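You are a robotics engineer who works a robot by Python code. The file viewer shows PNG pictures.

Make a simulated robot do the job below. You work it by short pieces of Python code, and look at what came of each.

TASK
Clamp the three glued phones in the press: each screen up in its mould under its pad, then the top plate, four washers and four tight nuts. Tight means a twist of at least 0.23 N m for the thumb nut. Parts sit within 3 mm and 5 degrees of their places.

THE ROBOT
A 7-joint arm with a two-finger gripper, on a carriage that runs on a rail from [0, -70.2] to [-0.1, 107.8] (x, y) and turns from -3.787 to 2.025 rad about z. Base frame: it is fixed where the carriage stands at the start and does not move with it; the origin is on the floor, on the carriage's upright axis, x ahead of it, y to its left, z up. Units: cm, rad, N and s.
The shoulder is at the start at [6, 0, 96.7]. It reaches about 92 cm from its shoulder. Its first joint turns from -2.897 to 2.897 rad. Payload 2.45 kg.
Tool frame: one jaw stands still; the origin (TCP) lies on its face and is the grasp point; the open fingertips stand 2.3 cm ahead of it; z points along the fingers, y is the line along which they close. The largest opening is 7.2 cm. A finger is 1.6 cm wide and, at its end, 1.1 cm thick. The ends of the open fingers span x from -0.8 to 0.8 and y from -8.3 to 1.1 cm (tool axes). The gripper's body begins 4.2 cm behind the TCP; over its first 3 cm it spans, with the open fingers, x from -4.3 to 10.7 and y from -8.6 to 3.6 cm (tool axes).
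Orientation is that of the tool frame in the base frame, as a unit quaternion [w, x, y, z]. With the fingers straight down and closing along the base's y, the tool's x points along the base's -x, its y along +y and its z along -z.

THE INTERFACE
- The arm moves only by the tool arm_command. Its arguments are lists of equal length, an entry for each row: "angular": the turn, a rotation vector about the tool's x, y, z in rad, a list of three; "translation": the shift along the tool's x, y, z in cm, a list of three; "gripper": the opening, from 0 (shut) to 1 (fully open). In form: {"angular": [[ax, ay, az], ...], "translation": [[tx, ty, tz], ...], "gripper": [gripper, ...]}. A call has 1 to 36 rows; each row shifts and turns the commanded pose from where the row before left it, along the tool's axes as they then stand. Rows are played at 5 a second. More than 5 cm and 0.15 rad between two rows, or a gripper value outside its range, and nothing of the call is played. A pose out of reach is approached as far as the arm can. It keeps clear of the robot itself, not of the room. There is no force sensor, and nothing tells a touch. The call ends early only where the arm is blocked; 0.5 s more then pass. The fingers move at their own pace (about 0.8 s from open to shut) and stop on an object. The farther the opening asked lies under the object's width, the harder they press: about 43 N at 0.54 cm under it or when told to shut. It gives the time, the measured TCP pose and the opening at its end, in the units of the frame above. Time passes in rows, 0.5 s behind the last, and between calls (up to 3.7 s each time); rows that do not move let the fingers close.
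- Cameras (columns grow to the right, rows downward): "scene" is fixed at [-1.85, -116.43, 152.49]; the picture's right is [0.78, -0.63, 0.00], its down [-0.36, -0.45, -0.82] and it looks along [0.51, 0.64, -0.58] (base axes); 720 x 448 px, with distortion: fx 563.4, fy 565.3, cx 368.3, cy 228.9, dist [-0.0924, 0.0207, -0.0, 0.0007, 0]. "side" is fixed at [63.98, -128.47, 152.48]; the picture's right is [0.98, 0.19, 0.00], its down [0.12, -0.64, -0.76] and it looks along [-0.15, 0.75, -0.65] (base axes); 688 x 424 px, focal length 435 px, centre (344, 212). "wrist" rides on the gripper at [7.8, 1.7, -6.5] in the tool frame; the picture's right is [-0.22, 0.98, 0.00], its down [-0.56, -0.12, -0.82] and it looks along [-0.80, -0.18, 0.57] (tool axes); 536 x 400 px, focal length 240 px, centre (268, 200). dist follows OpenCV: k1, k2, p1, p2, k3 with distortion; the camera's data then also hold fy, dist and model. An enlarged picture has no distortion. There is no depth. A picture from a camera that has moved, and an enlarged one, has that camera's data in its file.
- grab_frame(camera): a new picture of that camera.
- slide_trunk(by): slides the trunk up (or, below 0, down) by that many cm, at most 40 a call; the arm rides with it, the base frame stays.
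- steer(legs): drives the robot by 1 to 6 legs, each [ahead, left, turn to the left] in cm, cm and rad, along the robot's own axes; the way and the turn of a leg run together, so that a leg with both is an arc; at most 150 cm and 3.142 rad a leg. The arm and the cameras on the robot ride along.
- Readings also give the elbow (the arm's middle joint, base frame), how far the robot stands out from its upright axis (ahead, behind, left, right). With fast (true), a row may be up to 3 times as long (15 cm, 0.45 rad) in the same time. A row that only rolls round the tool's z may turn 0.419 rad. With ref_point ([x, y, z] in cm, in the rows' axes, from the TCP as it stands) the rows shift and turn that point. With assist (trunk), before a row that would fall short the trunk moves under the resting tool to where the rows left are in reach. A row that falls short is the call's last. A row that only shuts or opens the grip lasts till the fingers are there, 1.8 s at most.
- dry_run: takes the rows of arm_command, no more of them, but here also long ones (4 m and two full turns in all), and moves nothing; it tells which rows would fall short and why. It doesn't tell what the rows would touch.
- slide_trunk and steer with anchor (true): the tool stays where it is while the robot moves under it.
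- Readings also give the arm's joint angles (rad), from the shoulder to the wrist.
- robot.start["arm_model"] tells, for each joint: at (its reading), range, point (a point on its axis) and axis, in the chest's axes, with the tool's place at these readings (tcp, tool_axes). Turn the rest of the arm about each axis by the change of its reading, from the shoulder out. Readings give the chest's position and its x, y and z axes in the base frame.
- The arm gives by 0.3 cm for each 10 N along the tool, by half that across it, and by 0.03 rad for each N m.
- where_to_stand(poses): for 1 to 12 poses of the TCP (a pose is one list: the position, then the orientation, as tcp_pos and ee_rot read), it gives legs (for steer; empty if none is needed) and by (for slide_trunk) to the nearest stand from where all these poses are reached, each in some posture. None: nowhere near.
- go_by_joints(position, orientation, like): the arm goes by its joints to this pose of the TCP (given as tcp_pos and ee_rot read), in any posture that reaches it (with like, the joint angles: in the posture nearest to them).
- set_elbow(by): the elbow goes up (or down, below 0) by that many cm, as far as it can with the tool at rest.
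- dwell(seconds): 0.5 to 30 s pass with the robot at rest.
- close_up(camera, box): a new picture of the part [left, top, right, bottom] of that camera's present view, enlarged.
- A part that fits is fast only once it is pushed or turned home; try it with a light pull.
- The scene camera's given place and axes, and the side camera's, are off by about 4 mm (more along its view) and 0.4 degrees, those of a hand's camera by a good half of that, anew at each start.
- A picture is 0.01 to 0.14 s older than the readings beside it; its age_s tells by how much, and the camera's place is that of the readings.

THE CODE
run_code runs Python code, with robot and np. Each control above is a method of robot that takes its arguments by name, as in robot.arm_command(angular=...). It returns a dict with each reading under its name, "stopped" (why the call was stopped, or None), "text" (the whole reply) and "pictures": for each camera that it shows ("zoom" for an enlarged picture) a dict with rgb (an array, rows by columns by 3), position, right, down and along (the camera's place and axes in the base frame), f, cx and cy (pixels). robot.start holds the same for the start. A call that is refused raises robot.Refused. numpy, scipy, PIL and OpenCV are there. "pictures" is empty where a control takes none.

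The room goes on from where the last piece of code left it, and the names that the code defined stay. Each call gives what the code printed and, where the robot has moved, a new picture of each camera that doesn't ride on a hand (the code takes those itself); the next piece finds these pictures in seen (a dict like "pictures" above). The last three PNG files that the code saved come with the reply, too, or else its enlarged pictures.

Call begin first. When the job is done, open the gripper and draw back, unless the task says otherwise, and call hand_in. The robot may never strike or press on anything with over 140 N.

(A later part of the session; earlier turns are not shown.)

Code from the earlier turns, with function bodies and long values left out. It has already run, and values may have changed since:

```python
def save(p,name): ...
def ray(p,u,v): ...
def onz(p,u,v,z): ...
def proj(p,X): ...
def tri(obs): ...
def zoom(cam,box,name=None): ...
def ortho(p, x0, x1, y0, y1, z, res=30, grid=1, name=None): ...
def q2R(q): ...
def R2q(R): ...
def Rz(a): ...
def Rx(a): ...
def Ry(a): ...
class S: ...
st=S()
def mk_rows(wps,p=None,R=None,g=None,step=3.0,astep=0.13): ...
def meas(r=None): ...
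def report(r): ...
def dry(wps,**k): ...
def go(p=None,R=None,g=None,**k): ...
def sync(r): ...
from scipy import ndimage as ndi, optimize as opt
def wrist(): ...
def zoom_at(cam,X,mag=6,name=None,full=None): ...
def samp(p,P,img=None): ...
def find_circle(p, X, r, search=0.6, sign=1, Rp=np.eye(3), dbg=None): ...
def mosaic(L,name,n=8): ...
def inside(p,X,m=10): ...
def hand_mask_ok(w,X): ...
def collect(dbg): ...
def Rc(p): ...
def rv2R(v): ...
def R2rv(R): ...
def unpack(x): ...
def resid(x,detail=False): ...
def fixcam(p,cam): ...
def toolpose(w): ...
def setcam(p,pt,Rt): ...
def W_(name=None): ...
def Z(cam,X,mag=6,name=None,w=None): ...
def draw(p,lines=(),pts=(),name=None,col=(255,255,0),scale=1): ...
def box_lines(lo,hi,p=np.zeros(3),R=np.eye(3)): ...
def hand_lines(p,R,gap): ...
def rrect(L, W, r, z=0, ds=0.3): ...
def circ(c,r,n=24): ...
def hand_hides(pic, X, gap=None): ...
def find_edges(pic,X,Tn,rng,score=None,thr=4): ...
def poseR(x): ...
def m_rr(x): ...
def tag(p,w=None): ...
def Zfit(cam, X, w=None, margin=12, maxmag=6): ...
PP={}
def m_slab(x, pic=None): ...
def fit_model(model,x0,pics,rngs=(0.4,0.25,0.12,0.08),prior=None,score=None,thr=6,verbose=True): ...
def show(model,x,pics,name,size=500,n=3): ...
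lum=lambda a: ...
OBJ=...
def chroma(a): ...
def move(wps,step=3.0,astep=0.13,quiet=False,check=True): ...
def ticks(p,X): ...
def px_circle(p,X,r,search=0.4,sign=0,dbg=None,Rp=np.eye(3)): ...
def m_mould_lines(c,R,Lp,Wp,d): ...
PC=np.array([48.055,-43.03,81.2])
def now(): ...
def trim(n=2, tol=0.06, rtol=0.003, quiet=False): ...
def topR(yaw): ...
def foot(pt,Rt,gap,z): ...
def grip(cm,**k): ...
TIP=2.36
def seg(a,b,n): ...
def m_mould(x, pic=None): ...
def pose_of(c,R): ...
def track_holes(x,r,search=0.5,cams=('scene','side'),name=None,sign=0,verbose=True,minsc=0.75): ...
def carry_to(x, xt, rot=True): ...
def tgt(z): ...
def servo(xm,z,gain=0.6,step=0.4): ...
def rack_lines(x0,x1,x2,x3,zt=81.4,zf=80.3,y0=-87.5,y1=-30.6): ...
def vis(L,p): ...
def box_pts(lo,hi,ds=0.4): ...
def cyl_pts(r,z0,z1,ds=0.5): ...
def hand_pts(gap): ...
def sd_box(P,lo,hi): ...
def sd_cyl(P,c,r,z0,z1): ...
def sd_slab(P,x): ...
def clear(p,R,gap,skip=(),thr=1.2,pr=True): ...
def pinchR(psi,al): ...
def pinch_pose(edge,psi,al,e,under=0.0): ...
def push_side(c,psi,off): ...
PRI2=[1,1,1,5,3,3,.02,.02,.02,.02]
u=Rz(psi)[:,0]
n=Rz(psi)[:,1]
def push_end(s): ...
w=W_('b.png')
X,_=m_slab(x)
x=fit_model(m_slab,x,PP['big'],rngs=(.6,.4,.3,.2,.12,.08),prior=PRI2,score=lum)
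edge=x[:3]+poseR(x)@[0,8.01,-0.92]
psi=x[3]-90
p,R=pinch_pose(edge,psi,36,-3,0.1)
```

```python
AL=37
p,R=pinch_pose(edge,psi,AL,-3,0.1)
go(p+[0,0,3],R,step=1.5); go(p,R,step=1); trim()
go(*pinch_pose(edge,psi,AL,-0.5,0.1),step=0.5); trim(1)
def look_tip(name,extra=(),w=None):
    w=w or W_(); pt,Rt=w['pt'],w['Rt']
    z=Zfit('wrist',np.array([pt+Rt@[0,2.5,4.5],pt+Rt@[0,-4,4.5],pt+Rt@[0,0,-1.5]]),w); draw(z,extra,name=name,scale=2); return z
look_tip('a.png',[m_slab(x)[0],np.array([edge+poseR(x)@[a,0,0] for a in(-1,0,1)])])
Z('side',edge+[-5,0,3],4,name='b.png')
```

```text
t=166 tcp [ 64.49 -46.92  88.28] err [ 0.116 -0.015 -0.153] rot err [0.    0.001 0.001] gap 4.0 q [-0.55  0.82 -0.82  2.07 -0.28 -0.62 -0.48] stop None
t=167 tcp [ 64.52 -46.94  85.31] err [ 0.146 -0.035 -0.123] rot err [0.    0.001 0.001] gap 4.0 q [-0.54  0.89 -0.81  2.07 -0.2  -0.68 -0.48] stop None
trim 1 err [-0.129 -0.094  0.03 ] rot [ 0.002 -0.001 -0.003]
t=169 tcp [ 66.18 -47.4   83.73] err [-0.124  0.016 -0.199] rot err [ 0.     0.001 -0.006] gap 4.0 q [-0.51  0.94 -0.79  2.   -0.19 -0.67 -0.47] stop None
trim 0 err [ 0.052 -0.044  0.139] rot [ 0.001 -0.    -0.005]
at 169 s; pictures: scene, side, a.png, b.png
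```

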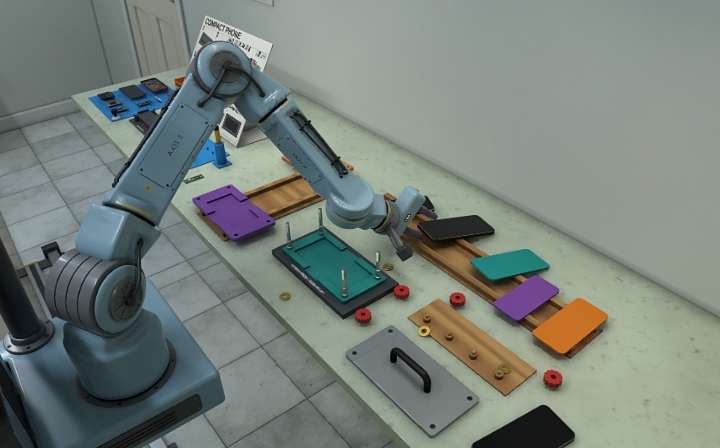

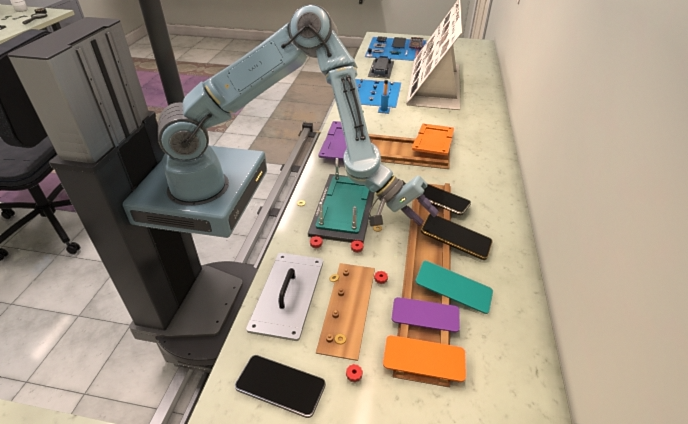

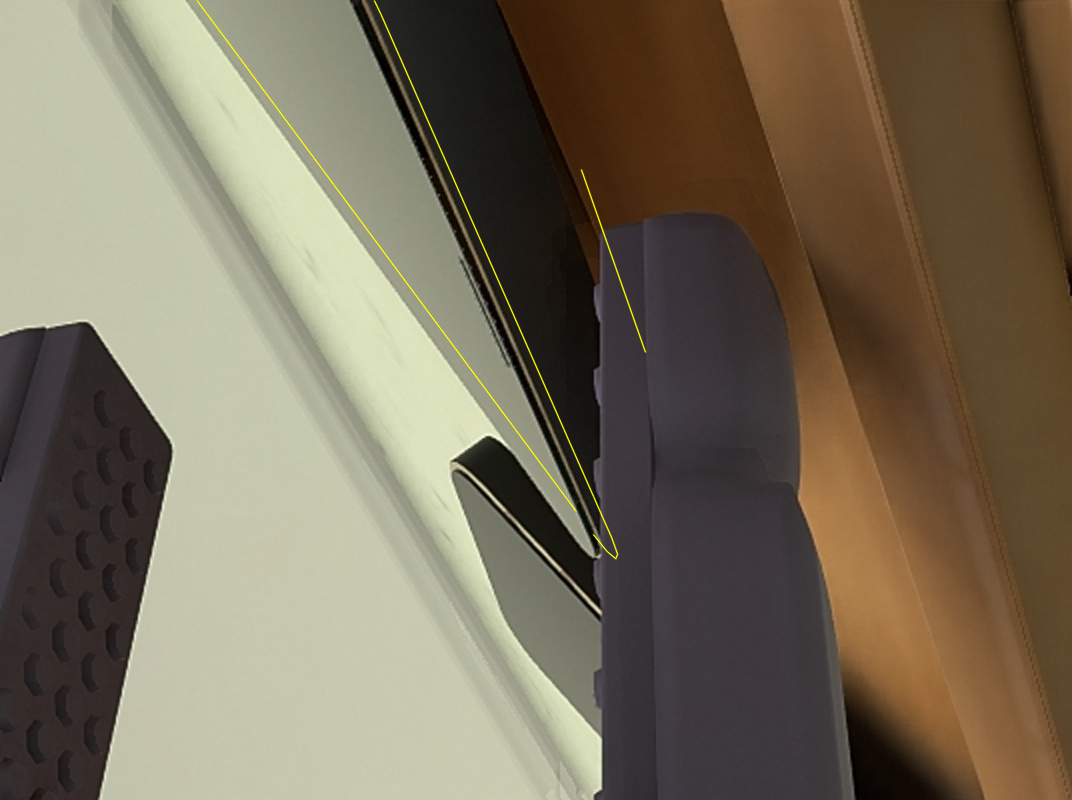

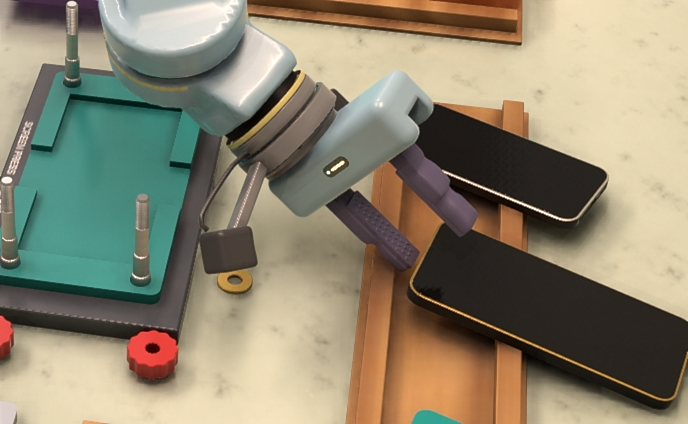

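```python
go(*pinch_pose(edge,psi,AL,0.6,0.12),step=0.25)
go(*pinch_pose(edge,psi,AL,1.75,0.08),step=0.25); print(now()[0]-st.p)
look_tip('a.png',[m_slab(x)[0],np.array([edge+poseR(x)@[a,0,0] for a in(-1,0,1)])])
z=Z('side',edge+[2,0,1],5); draw(z,[m_slab(x)[0]],name='b.png',scale=1.4)
```

```text
t=171 tcp [ 67.09 -47.72  83.35] err [-0.052 -0.082  0.099] rot err [ 0.     0.001 -0.006] gap 4.0 q [-0.49  0.96 -0.78  1.97 -0.2  -0.66 -0.46] stop None
t=172 tcp [ 68.05 -47.98  82.74] err [-0.003 -0.1    0.149] rot err [ 0.     0.001 -0.006] gap 4.0 q [-0.47  0.98 -0.77  1.94 -0.2  -0.65 -0.46] stop None
[-0.031 -0.108  0.127]
at 172 s; pictures: scene, side, a.png, b.png
```

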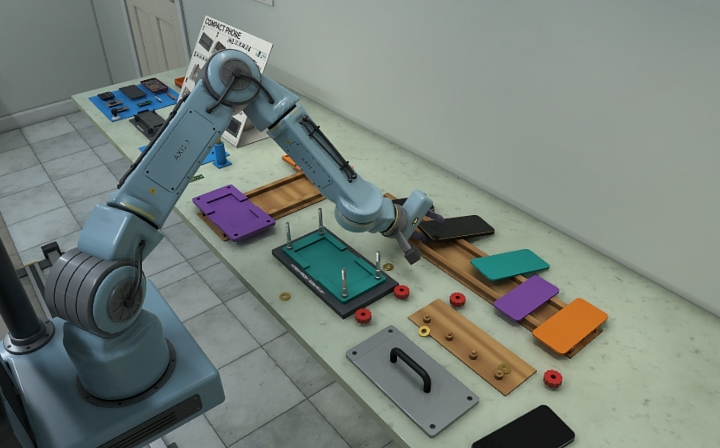

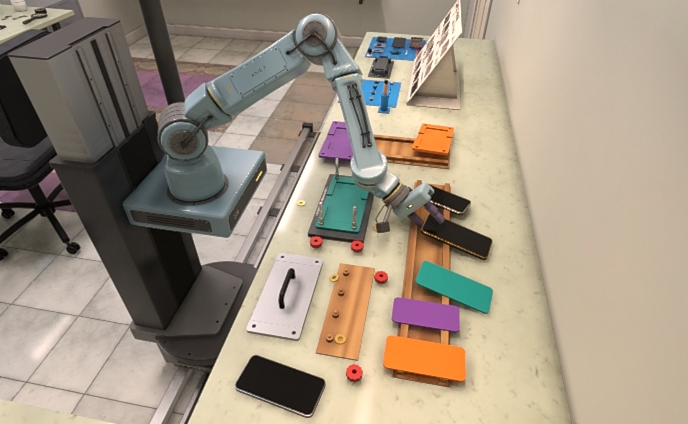

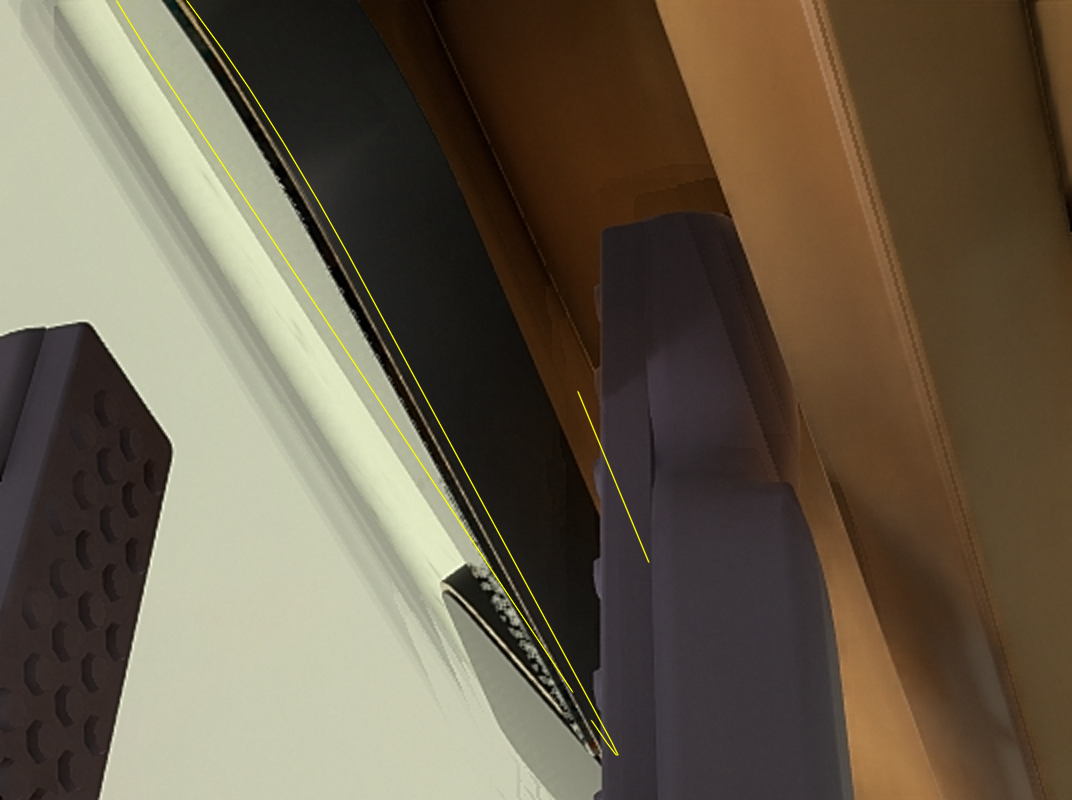

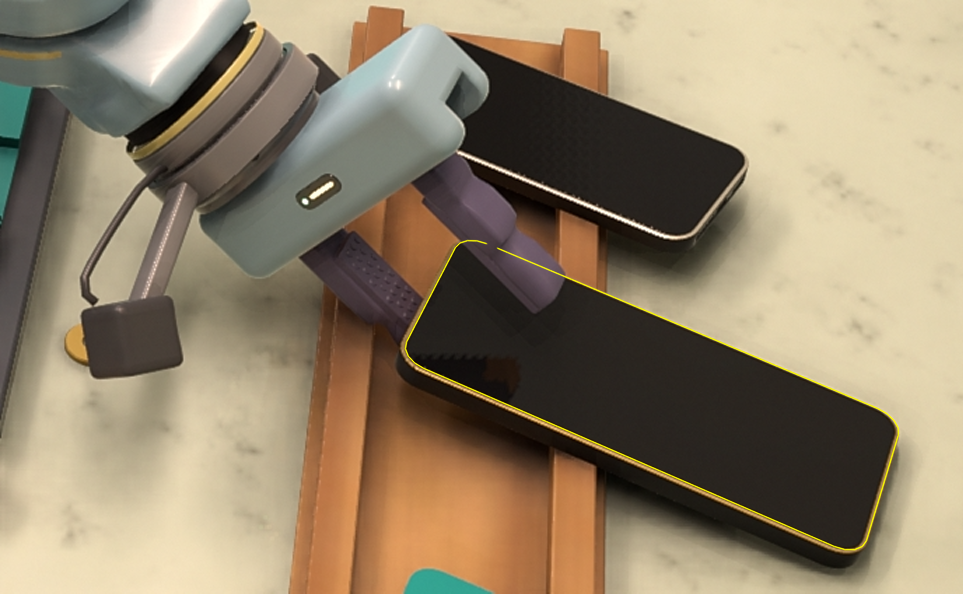

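```python
u=Rz(psi)[:,0]; ph0=8.6
e0=edge+u*0.2; far=e0+u*16*np.cos(np.radians(ph0))-[0,0,16*np.sin(np.radians(ph0))]
def near_edge(far,u,ph,L=16): return far-u*L*np.cos(np.radians(ph))+[0,0,L*np.sin(np.radians(ph))]
wps=[pinch_pose(e0,psi,AL,1.75,0.08)+(2.8/7.2,)]
for s in np.linspace(0.1,1,10):
    wps.append(pinch_pose(near_edge(far,u,ph0+(22-ph0)*s),psi,AL+(23-AL)*s,1.75,0.08))
for wp in wps[2::2]: clear(wp[0],wp[1],2.8,skip=('big',),thr=2)
move(wps,step=0.3,astep=0.03)
look_tip('a.png'); Z('side',edge+[4,0,3],4,name='b.png')
```

```text
[(0.76, 'fixed', 'railW'), (0.93, 'fixed', 'floor'), (1.22, 'fixed', 'table')]
[(1.45, 'fixed', 'railW'), (1.7, 'fixed', 'floor'), (1.99, 'fixed', 'table')]
[]
[]
[]
t=177 tcp [ 69.01 -48.25  86.14] err [-0.137 -0.081  0.08 ] rot err [-0.002  0.005  0.004] gap 2.82 q [-0.55  1.04 -0.88  1.97  0.1  -0.89 -0.48] stop None
at 177 s; pictures: scene, side, a.png, b.png
```

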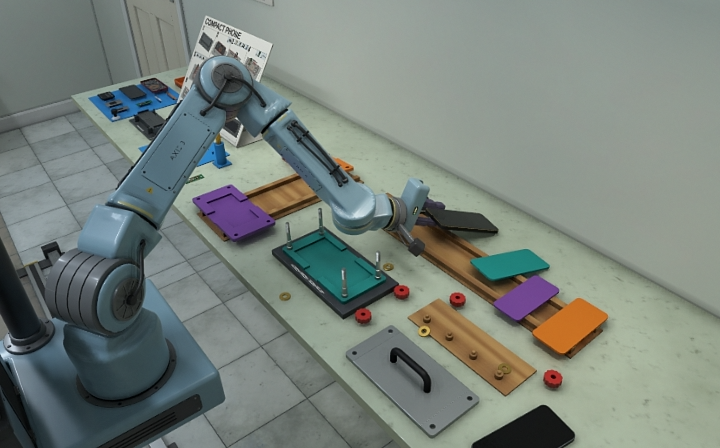

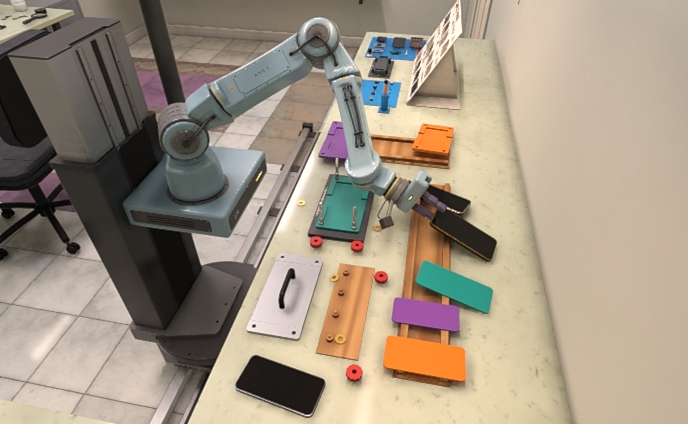

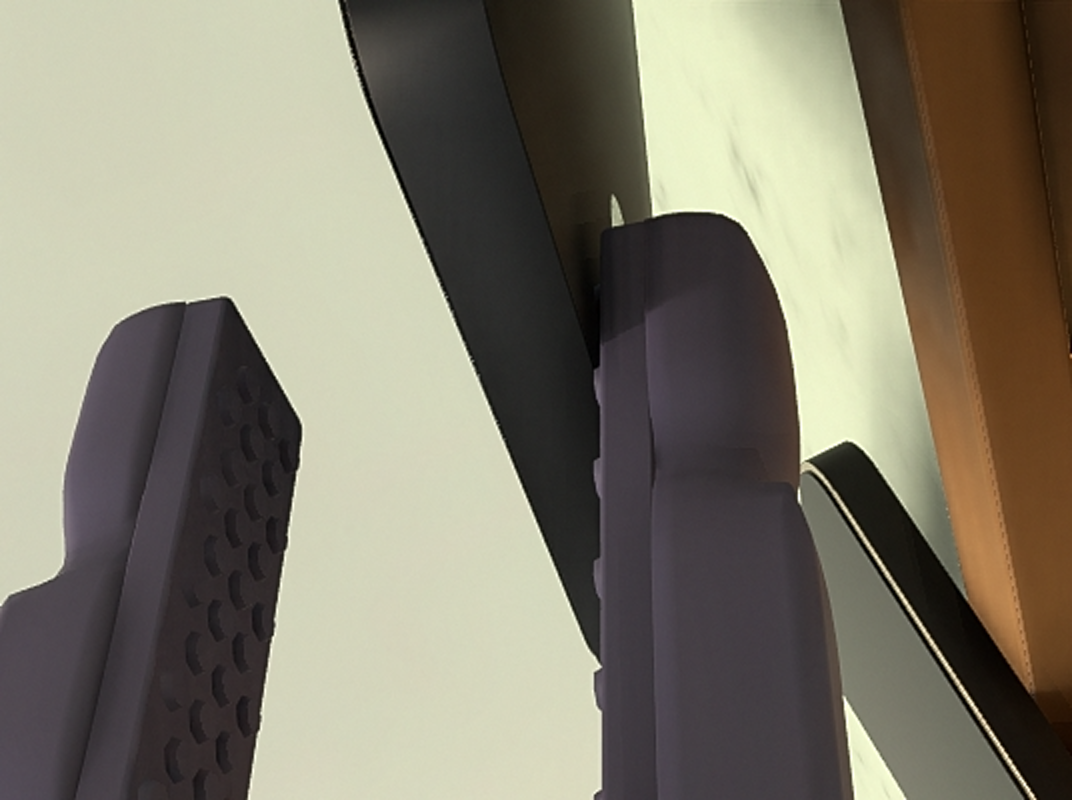

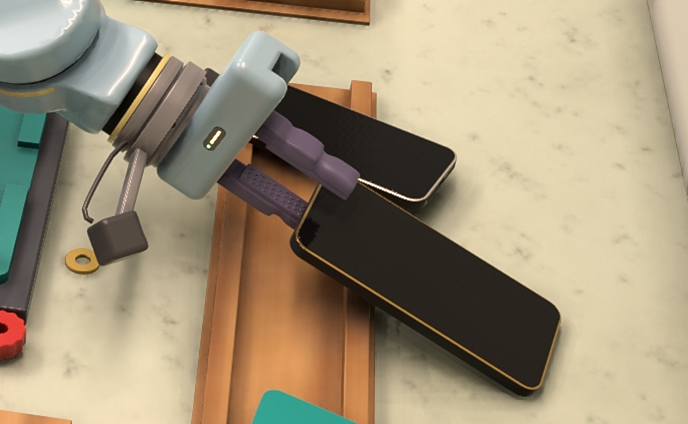

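```python
grip(1.4); grip(0.5)
go(st.p+[0,0,2],step=0.4)
def slab_from_tool(pt,Rt,e,dims,t):
    # long axis along the tool's z, bottom face on the fixed finger
    R=np.stack([np.cross(-Rt[:,2],-Rt[:,1]),-Rt[:,2],-Rt[:,1]],1); c=pt+Rt@[0,-t,2.33-e+dims[0]/2]
    return np.concatenate([pose_of(c,R),dims,[t]])
def track_slab(x,cams=('scene','side'),name='a.png',score=lum,rngs=(.5,.3,.2,.12,.08),prior=None,size=600):
    w=W_(); X,_=m_slab(x); pics=[Zfit(c,X,w,margin=8) for c in cams]
    x=fit_model(m_slab,x,pics,rngs=rngs,prior=prior or [1,1,1,5,3,3,.005,.005,.005,.005],score=score)
    if name: show(m_slab,x,pics,name,size=size)
    st.pics=pics
    return x
pt,Rt=now(); x=track_slab(slab_from_tool(pt,Rt,1.75,[16.03,7.58,.9],.93)); print(slab_from_tool(pt,Rt,1.75,[16.03,7.58,.9],.93))
look_tip('b.png')
```

```text
t=177 tcp [ 69.01 -48.29  86.15] err [-0.137 -0.121  0.09 ] rot err [-0.002  0.     0.   ] gap 1.4 q [-0.56  1.04 -0.88  1.97  0.11 -0.9  -0.48] stop None
t=178 tcp [ 69.04 -48.28  86.19] err [-0.107 -0.111  0.13 ] rot err [-0.004 -0.01   0.   ] gap 0.79 q [-0.56  1.04 -0.89  1.97  0.12 -0.9  -0.48] stop None
t=180 tcp [ 69.23 -48.2   88.21] err [ 0.083 -0.031  0.15 ] rot err [-0.002  0.002  0.002] gap 0.79 q [-0.56  1.   -0.9   1.98  0.06 -0.85 -0.49] stop None
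fit [ 77.579 -50.45   85.349  75.031  23.415   0.977  16.029   7.579   0.9     0.929] n [98, 110] med 0.0086
[ 77.209 -50.304  85.655  75.217  23.115   0.146  16.03    7.58    0.9     0.93 ]
at 180 s; pictures: scene, side, a.png, b.png
```

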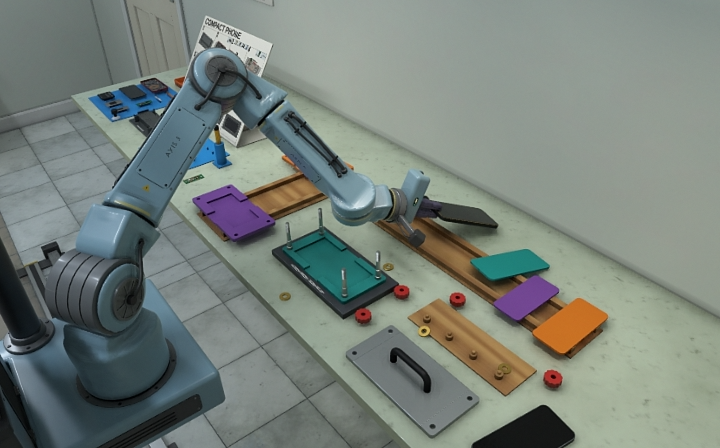

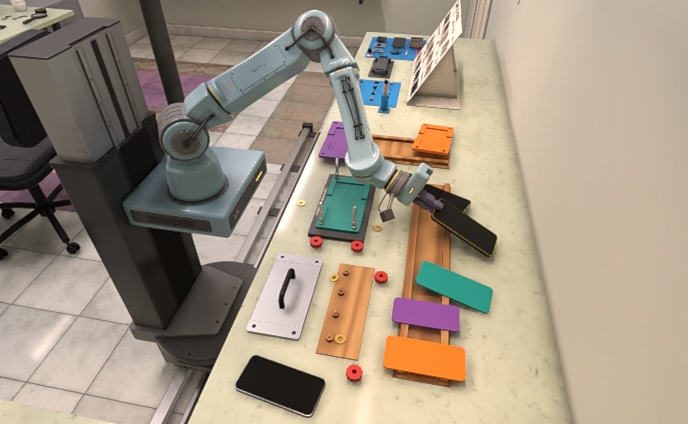

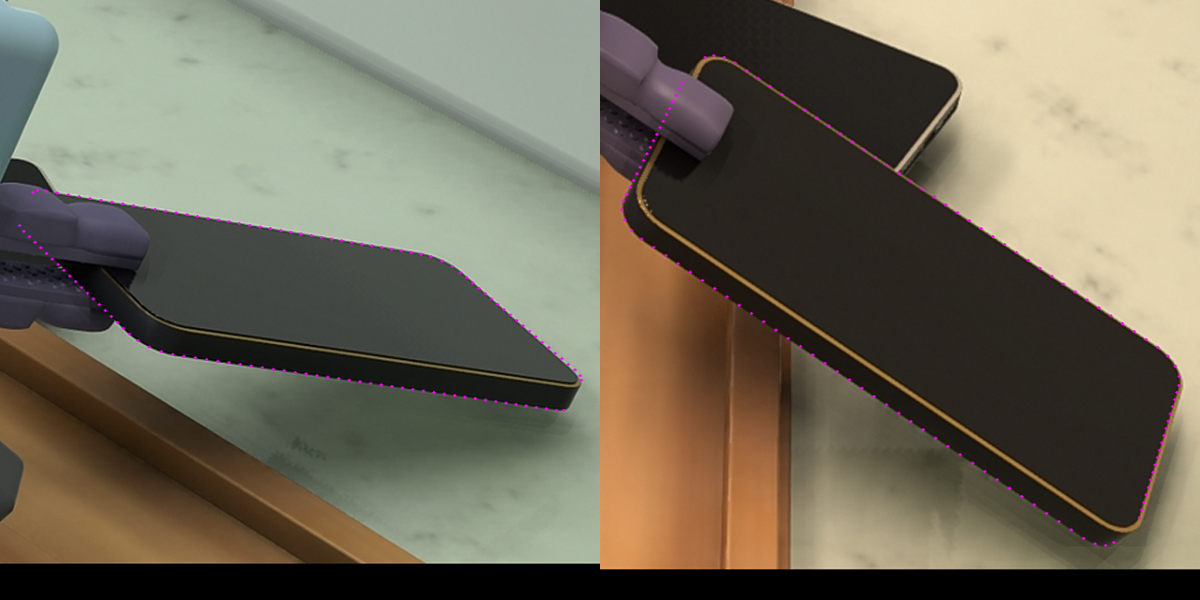

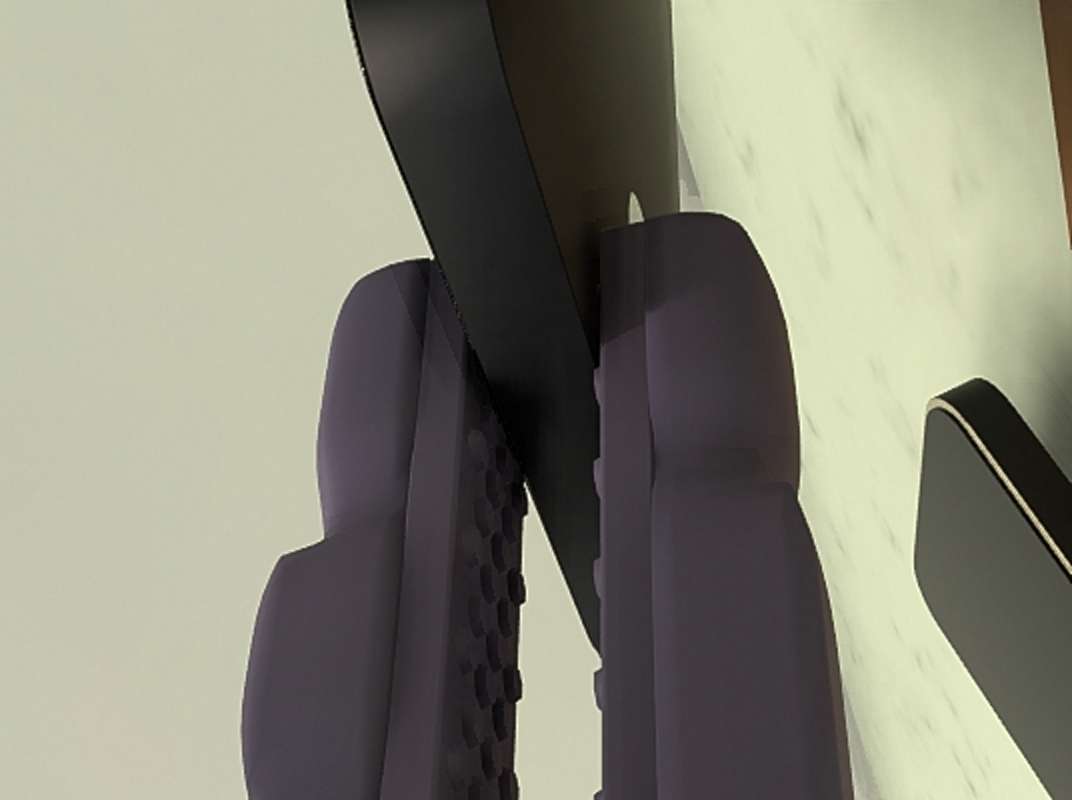

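```python
def inhand(x,pt,Rt): return Rt.T@(x[:3]-pt),Rt.T@poseR(x)
H=inhand(x,pt,Rt); print(H[0],R2rv(H[1]))
def tool_for(c,R,H): Rt=R@H[1].T; return c-Rt@H[0],Rt
def slab_at(farpt,ph,L=16.03,t=0.87):
    # slab at the press with its far (south) bottom edge at farpt, north end raised by ph
    R=Rx(ph); return np.array(farpt)+R@[0,L/2,t],R
FAR=np.array([PC[0],PC[1]-7.75,81.62])
for dz in(12,6,2,0):
    p,R=tool_for(*slab_at(FAR+[0,0,dz],15),H); print(dz,p,end=' '); clear(p,R,0.8,skip=('big',),thr=2.5)
pm,Rm=tool_for(*slab_at(FAR+[0,0,12],15),H)
path=[(st.p+[0,0,12],None),([60,-38,100.5],pinchR(-50,19)),(pm+[0,0,2],Rm),(pm,Rm)]
dry(path+[(p,R)])
edgeN=FAR+Rx(15)@[0,16.03,0]; print(edgeN)
for al in(30,45,60): clear(*pinch_pose(edgeN,-90,al,1.4),2.6,skip=('big',),thr=2.5)
dry(path+[(p,R),pinch_pose(edgeN,-90,60,1.4)])
```

```text
[ 0.046 -0.803  9.079] [-0.011 -2.208  2.219]
12 [ 48.085 -34.278  98.062] []
6 [ 48.085 -34.278  92.062] []
2 [ 48.085 -34.278  88.062] []
0 [ 48.085 -34.278  86.062] [(1.97, 'wrist', 'mp'), (2.24, 'neck', 'mp'), (2.33, 'fixed', 'stack')]
every row is in reach
[ 48.055 -35.296  85.769]
[(2.15, 'fixed', 'stack')]
[(2.02, 'fixed', 'stack'), (2.47, 'body', 'posts')]
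[(1.99, 'fixed', 'stack'), (2.43, 'body', 'posts')]
every row is in reach
at 180 s; pictures: scene, side
```

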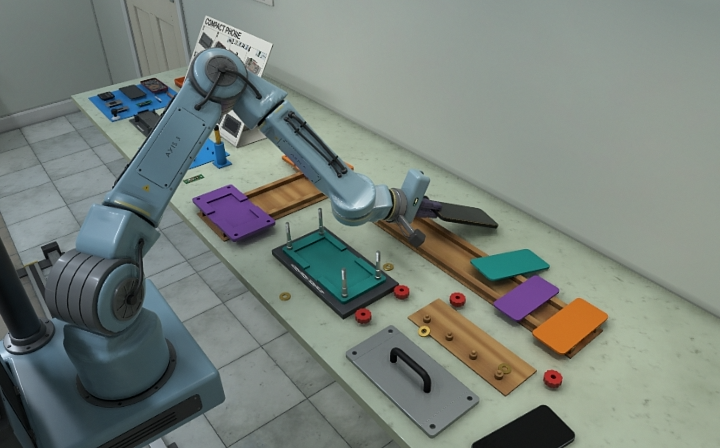

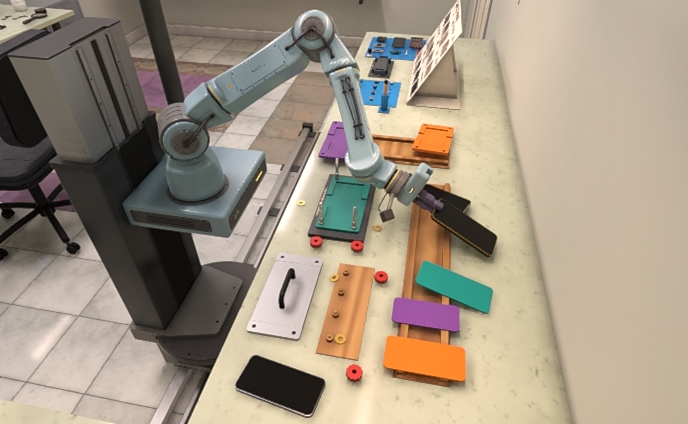

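```python
PH=18
pm,Rm=tool_for(*slab_at(FAR+[0,0,9],PH),H)
move([(st.p+[0,0,12],None),([60,-38,100.5],pinchR(-50,20)),(pm+[0,0,4],Rm),(pm,Rm)],step=1.5,astep=0.06); print(st.last['elbow'])
_fe=find_edges
def find_edges(pic,X,Tn,rng,score=None,thr=4):
    if not getattr(score,'ridge',False): return _fe(pic,X,Tn,rng,score,thr)
    H_,Wd=pic['rgb'].shape[:2]; uv=proj(pic,X); t=proj(pic,X+Tn*0.01)-uv; t/=np.linalg.norm(t,axis=1,keepdims=True)+1e-12; n=np.stack([t[:,1],-t[:,0]],1)
    dist=(X-pic['position'])@pic['along']; ppc=pic['f']/dist; R_=max(3,rng*np.median(ppc)); hw=int(max(3,0.16*np.median(ppc))*4)
    s=np.arange(-R_-hw/4,R_+hw/4+.01,0.25)
    ok=(uv[:,0]>R_)&(uv[:,0]<Wd-R_)&(uv[:,1]>R_)&(uv[:,1]<H_-R_)&(dist>1)&~hand_hides(pic,X)
    img=pic.setdefault('_f',ndi.gaussian_filter(pic['rgb'].astype(np.float32),(0.7,0.7,0))); prof=0
    for k in(-2,-1,0,1,2):
        Q=uv[:,None]+n[:,None]*s[None,:,None]+t[:,None]*k
        prof=prof+np.stack([ndi.map_coordinates(img[...,c],[Q[...,1],Q[...,0]],order=1,mode='nearest') for c in range(3)],-1)/5
    f=score(prof); g=f[:,hw:-hw]-np.maximum(f[:,:-2*hw],f[:,2*hw:]); sm=s[hw:-hw]; k=g.argmax(1); gm=g[np.arange(len(k)),k]
    ok&=(gm>thr)&(k>0)&(k<len(sm)-1)
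    return uv+n*sm[k][:,None],n,ok,ppc
gold=lambda a:a[...,0]-a[...,2]; gold.ridge=True
def m_top(x,pic=None): return m_slab(x,None)
def track_rim(x,score=gold,cams=('scene','side'),name='a.png',rngs=(.5,.3,.2,.12),prior=None):
    w=W_(); X,_=m_slab(x); pics=[Zfit(c,X,w,margin=5) for c in cams]
    x=fit_model(m_top,x,pics,rngs=rngs,prior=prior or [1,1,1,5,3,3,.1,.1,.1,.005],score=score,thr=5)
    if name: show(m_top,x,pics,name,size=700)
    return x
def pred(H,dims):
    pt,Rt=now(); return np.concatenate([pose_of(pt+Rt@H[0],Rt@H[1]),dims])
xb=track_rim(pred(H,[15.9,7.45,.9,.87])); print(pred(H,[15.9,7.45,.9,.87]))
```

```text
t=187 tcp [ 48.08 -34.58  95.88] err [-0.005 -0.047 -0.039] rot err [-0.002 -0.005  0.003] gap 0.79 q [-1.35  1.45 -1.59  1.93 -0.1   1.18 -0.48] stop None
[18.96, -2.58, 101.64]
fit [ 48.153 -43.421  93.846  -0.092  17.848  -1.054  16.078   7.6     0.983   0.87 ] n [97, 106] med 0.0092
[ 48.057 -43.44   93.949   0.201  17.861  -0.267  15.9     7.45    0.9     0.87 ]
at 187 s; pictures: scene, side, a.png
```

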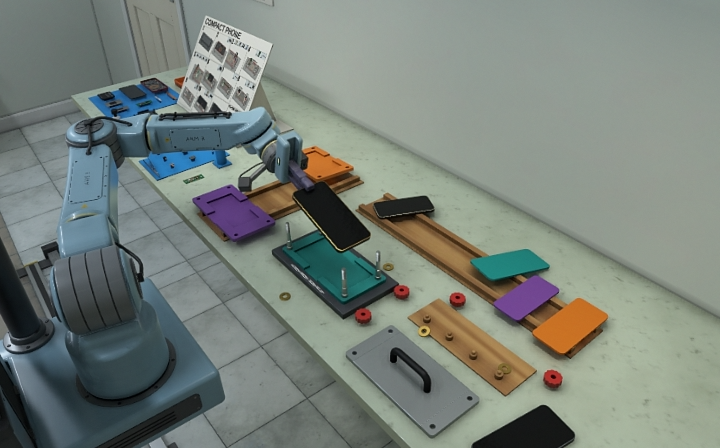

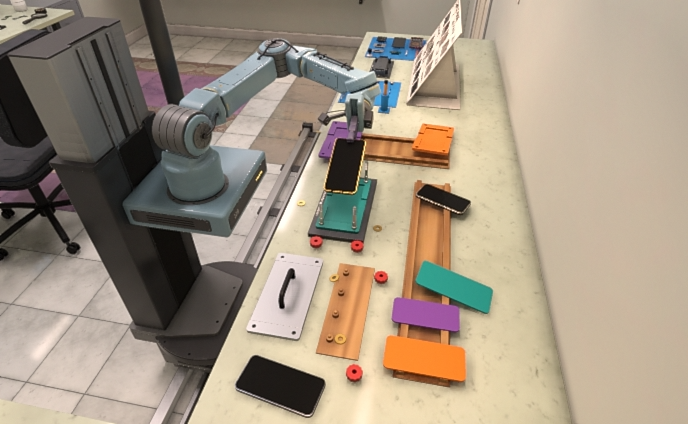

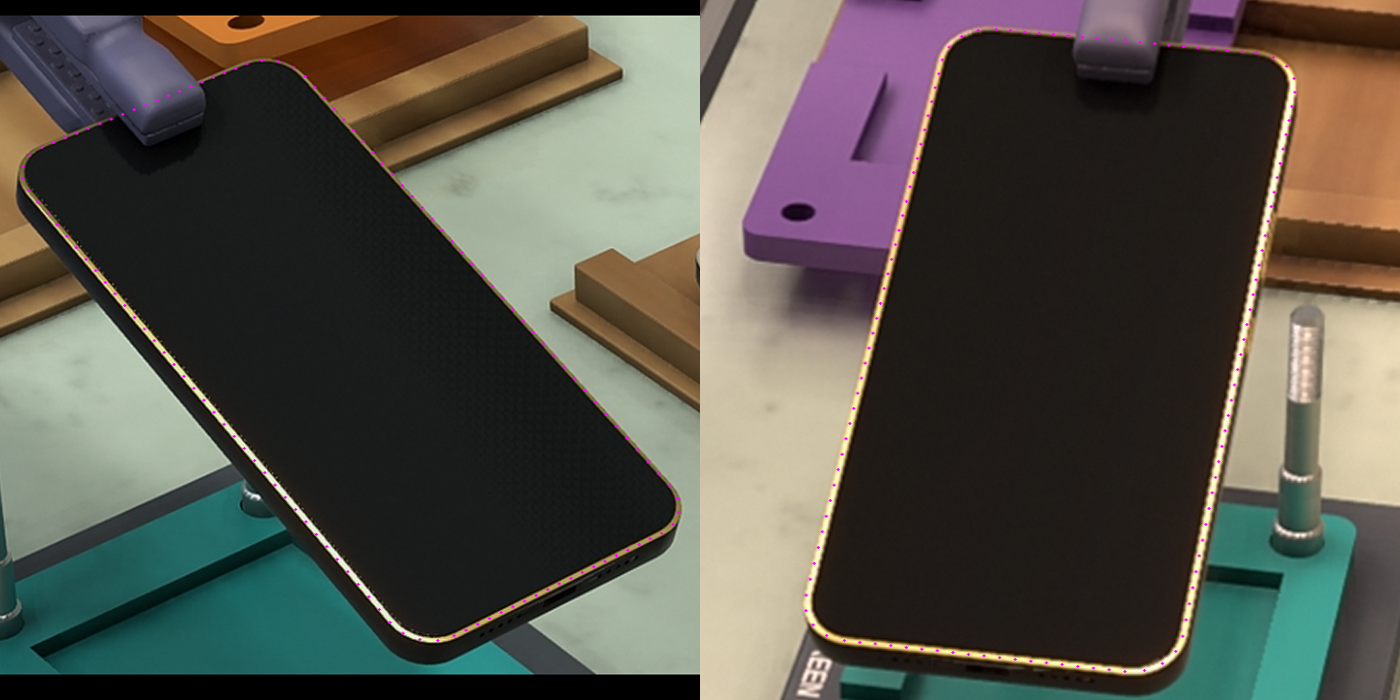

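```python
DB=[16.08,7.6,.98,.87]
pt,Rt=now(); H=inhand(xb,pt,Rt); print(H[0])
r=robot.set_elbow(by=18); st.last=r; report(r); print(r['elbow'])
def xt_at(farpt,ph,L=16.2,t=0.85):
    c,R=slab_at(farpt,ph,L,t); return pose_of(c,R)
def servo_to(x,xt,gain=0.7,step=0.4,xn=None):
    # x measured, xn where it was meant to be, xt next aim
    xe=x[:6] if xn is None else xn[:6]+(x[:6]-xn[:6])*gain
    return go(*carry_to(xe,xt),step=step)
PRI3=[1,1,1,5,3,3,.003,.003,.003,.003]
FAR=np.array([48.05,-43.05-8.15+0.4,81.62])
xb=track_rim(pred(H,DB),prior=PRI3,name=None)
xn=xt_at(FAR+[0,0,4],PH); servo_to(xb,xn,step=0.8); xb=track_rim(np.r_[xn,DB],prior=PRI3); print(xb[:6]-xn,st.last['elbow'])
```

```text
[-0.048 -0.698  9.092]
t=188 tcp [ 48.1  -34.59  95.92] err [ 0.015 -0.057  0.001] rot err [-0.002 -0.005  0.003] gap 0.79 q [-1.2   0.93 -1.03  1.93 -0.86  1.29  0.23] stop None
[21.38, -10.56, 119.32]
fit [ 48.176 -43.429  93.885  -0.02   17.976  -1.117  16.08    7.6     0.98    0.87 ] n [95, 104] med 0.0101
t=190 tcp [ 47.96 -34.43  90.99] err [0.02  0.034 0.019] rot err [-0.006 -0.002 -0.005] gap 0.79 q [-1.17  1.02 -0.96  1.94 -0.8   1.23  0.3 ] stop None
fit [ 47.894 -43.32   88.889  -0.152  17.785   0.093  16.08    7.598   0.98    0.87 ] n [111, 115] med 0.0092
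[-0.156  0.039 -0.042 -0.152 -0.215  0.093] [23.15, -9.32, 116.0]
at 190 s; pictures: scene, side, a.png
```

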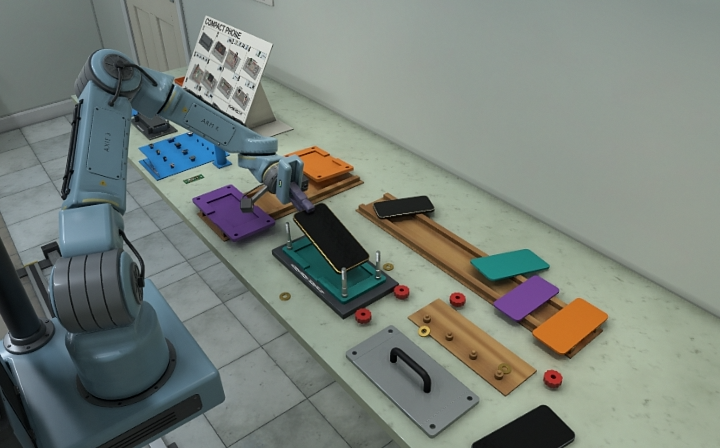

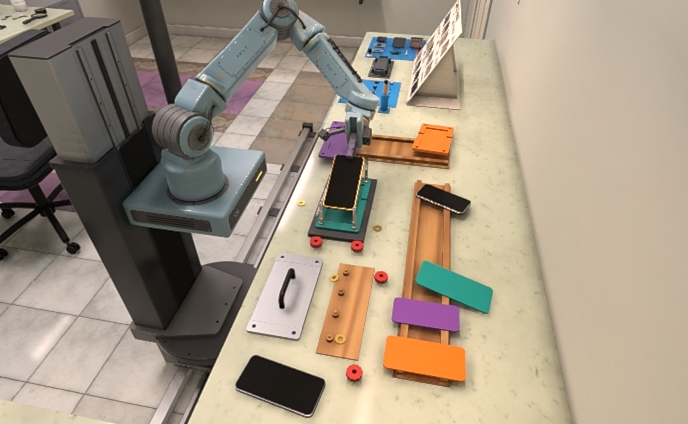

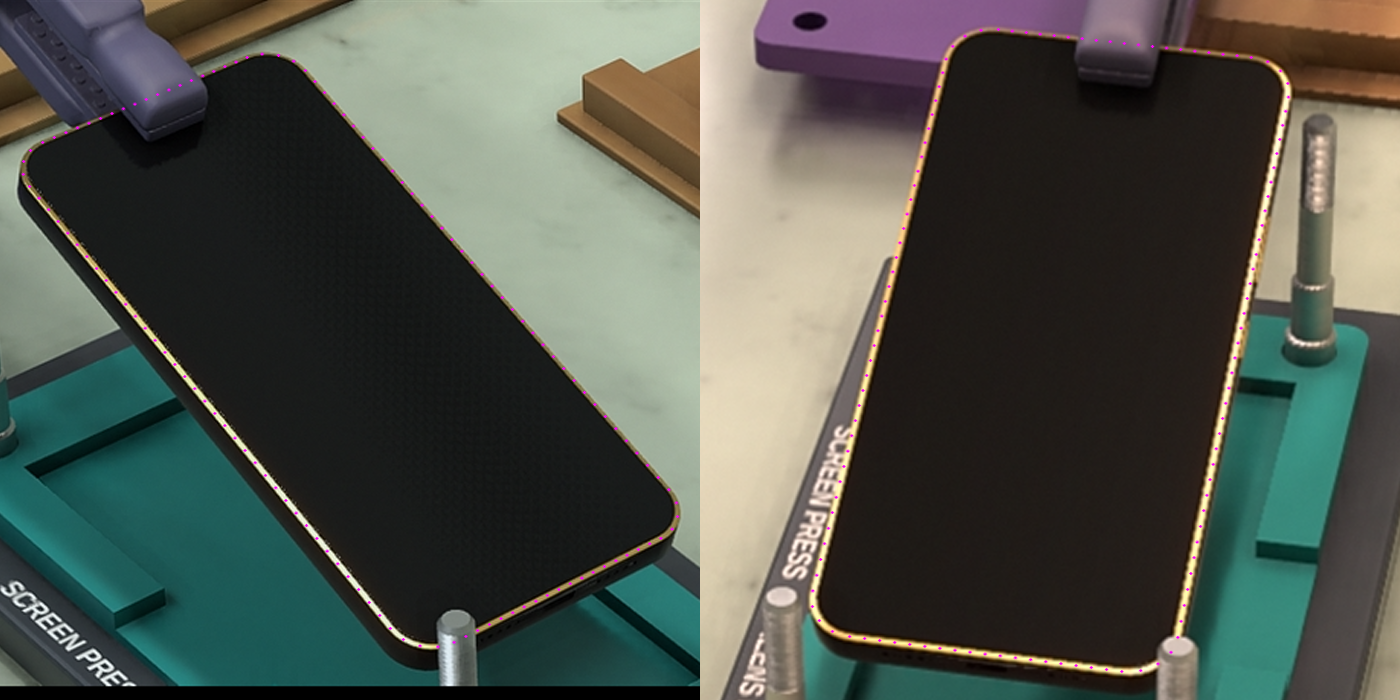

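```python
def farpt(x,L=16.2,t=0.85): return x[:3]+poseR(x)@[0,-L/2,-t]
for dz in(2,1.2,0.7):
    xo=xn; xn=xt_at(FAR+[0,0,dz],PH); servo_to(xb,xn,xn=xo,step=0.3); xb=track_rim(np.r_[xn,DB],prior=PRI3,rngs=(.3,.2,.12)); print(xb[:6]-xn,'far',farpt(xb)-FAR,st.last['elbow'])
Z('side',FAR,8,name='b.png'); Z('scene',FAR,8,name='c.png')
```

```text
t=192 tcp [ 47.93 -34.48  89.12] err [-0.103  0.017  0.096] rot err [-0.005 -0.004  0.003] gap 0.79 q [-1.15  1.05 -0.93  1.94 -0.78  1.19  0.35] stop None
fit [ 48.066 -43.358  86.852   0.535  18.144   0.048  16.079   7.599   0.98    0.87 ] n [112, 112] med 0.0081
[ 0.016  0.002 -0.08   0.535  0.144  0.048] far [0.085 0.01  1.901] [23.62, -9.16, 115.1]
t=193 tcp [ 47.98 -34.55  88.31] err [-0.1   -0.056  0.046] rot err [-0.005  0.001  0.002] gap 0.79 q [-1.14  1.06 -0.92  1.93 -0.78  1.19  0.35] stop None
fit [ 48.082 -43.409  86.091  -0.074  18.104   0.362  16.079   7.598   0.98    0.87 ] n [112, 111] med 0.0102
[ 0.032 -0.05  -0.041 -0.074  0.104  0.362] far [ 0.017 -0.044  1.146] [24.07, -9.06, 114.33]
t=194 tcp [ 48.02 -34.52  87.81] err [-0.033 -0.063  0.028] rot err [-0.002 -0.004  0.001] gap 0.79 q [-1.14  1.07 -0.92  1.93 -0.77  1.18  0.36] stop None
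fit [ 48.043 -43.477  85.602   0.05   18.118   0.029  16.079   7.598   0.98    0.87 ] n [112, 110] med 0.0085
[-0.007 -0.118 -0.03   0.05   0.118  0.029] far [-0.001 -0.111  0.655] [24.25, -8.56, 114.09]
at 194 s; pictures: scene, side, a.png, b.png, c.png
```

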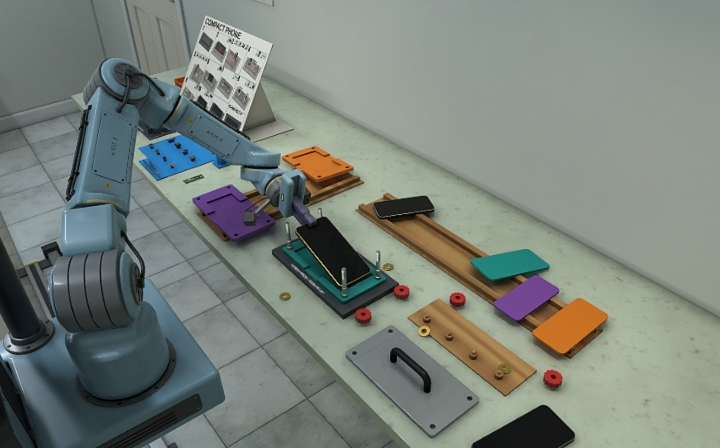

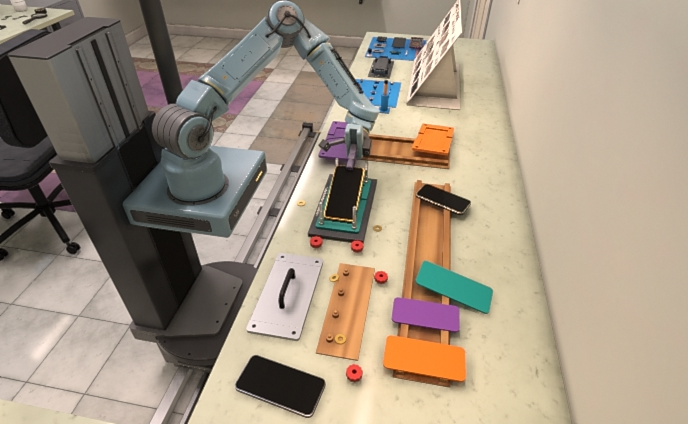

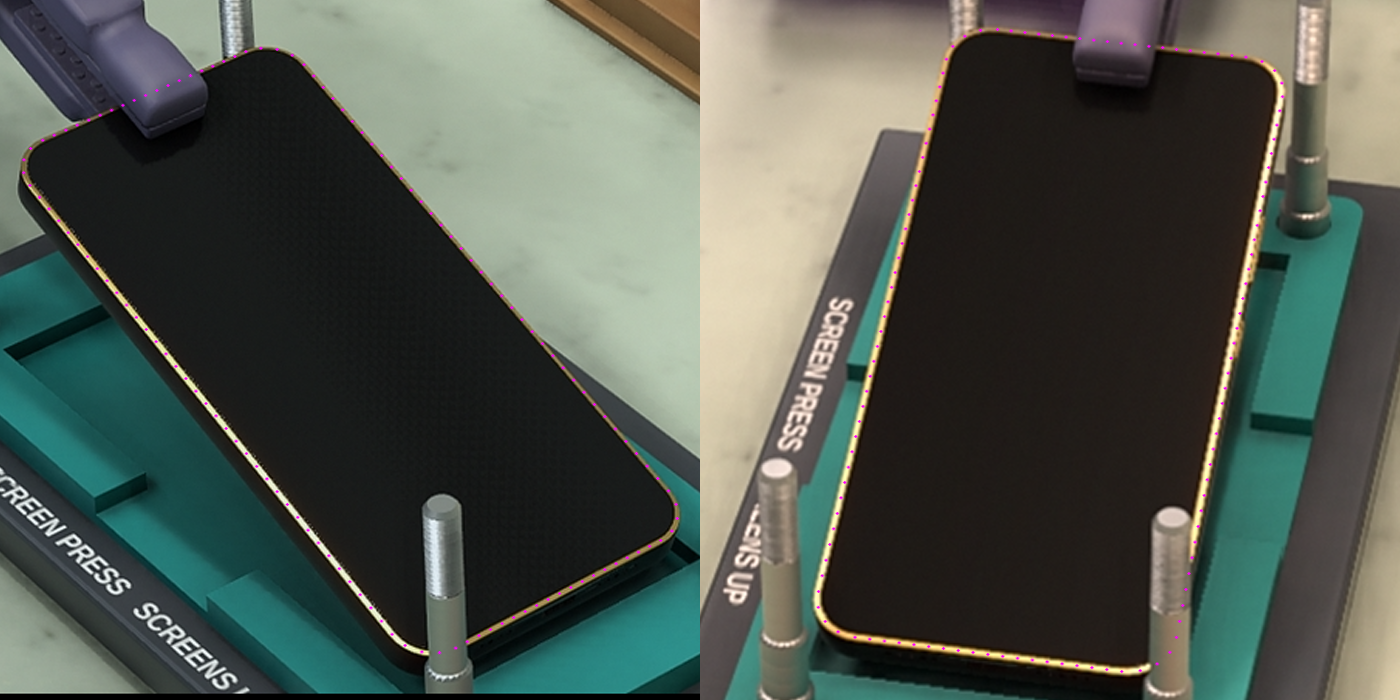

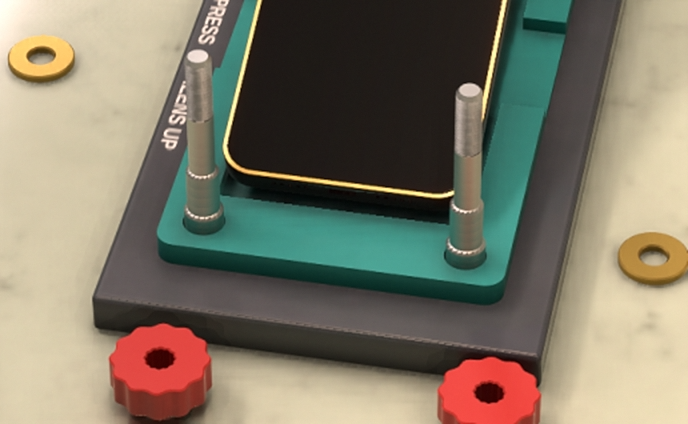

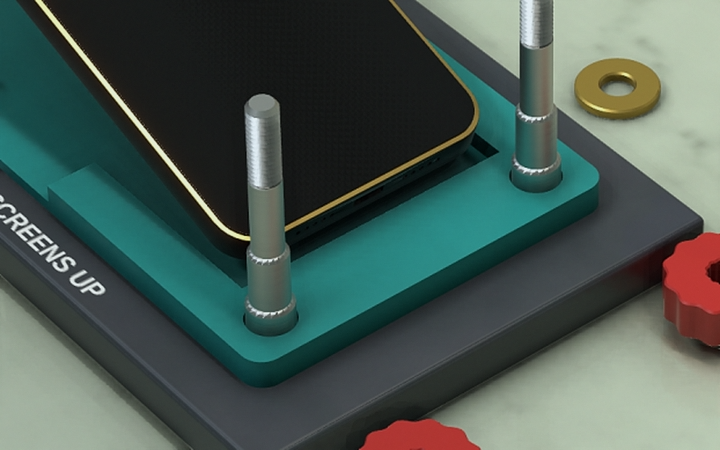

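```python
for d in(0.35,0.3,0.15):
    go(st.p+[0,0.03,-d],step=0.15); xb[2]-=d; xb=track_rim(xb,prior=PRI3,rngs=(.3,.2,.12)); print('far',farpt(xb)-FAR)
Z('side',FAR,8,name='b.png'); Z('scene',FAR,8,name='c.png')
```

```text
t=194 tcp [ 47.99 -34.47  87.53] err [-0.063 -0.043  0.098] rot err [-0.002 -0.004  0.001] gap 0.79 q [-1.14  1.08 -0.91  1.93 -0.76  1.18  0.36] stop None
fit [ 48.044 -43.338  85.329   0.07   18.124   0.058  16.079   7.596   0.98    0.87 ] n [112, 109] med 0.0087
far [0.003 0.028 0.382]
t=196 tcp [ 48.02 -34.58  87.25] err [-0.033 -0.183  0.118] rot err [-0.002 -0.004  0.001] gap 0.79 q [-1.14  1.08 -0.91  1.93 -0.76  1.18  0.37] stop None
fit [ 48.069 -43.338  85.026   0.038  18.136   0.043  16.078   7.595   0.981   0.87 ] n [111, 110] med 0.007
far [0.023 0.029 0.077]
t=196 tcp [ 48.06 -34.58  86.91] err [ 0.007 -0.213 -0.072] rot err [-0.005 -0.004  0.001] gap 0.79 q [-1.13  1.09 -0.9   1.93 -0.76  1.18  0.37] stop None
fit [ 48.088 -43.349  84.849   0.02   18.036   0.044  16.078   7.593   0.981   0.87 ] n [112, 110] med 0.0067
far [ 0.04   0.012 -0.087]
at 196 s; pictures: scene, side, a.png, b.png, c.png
```

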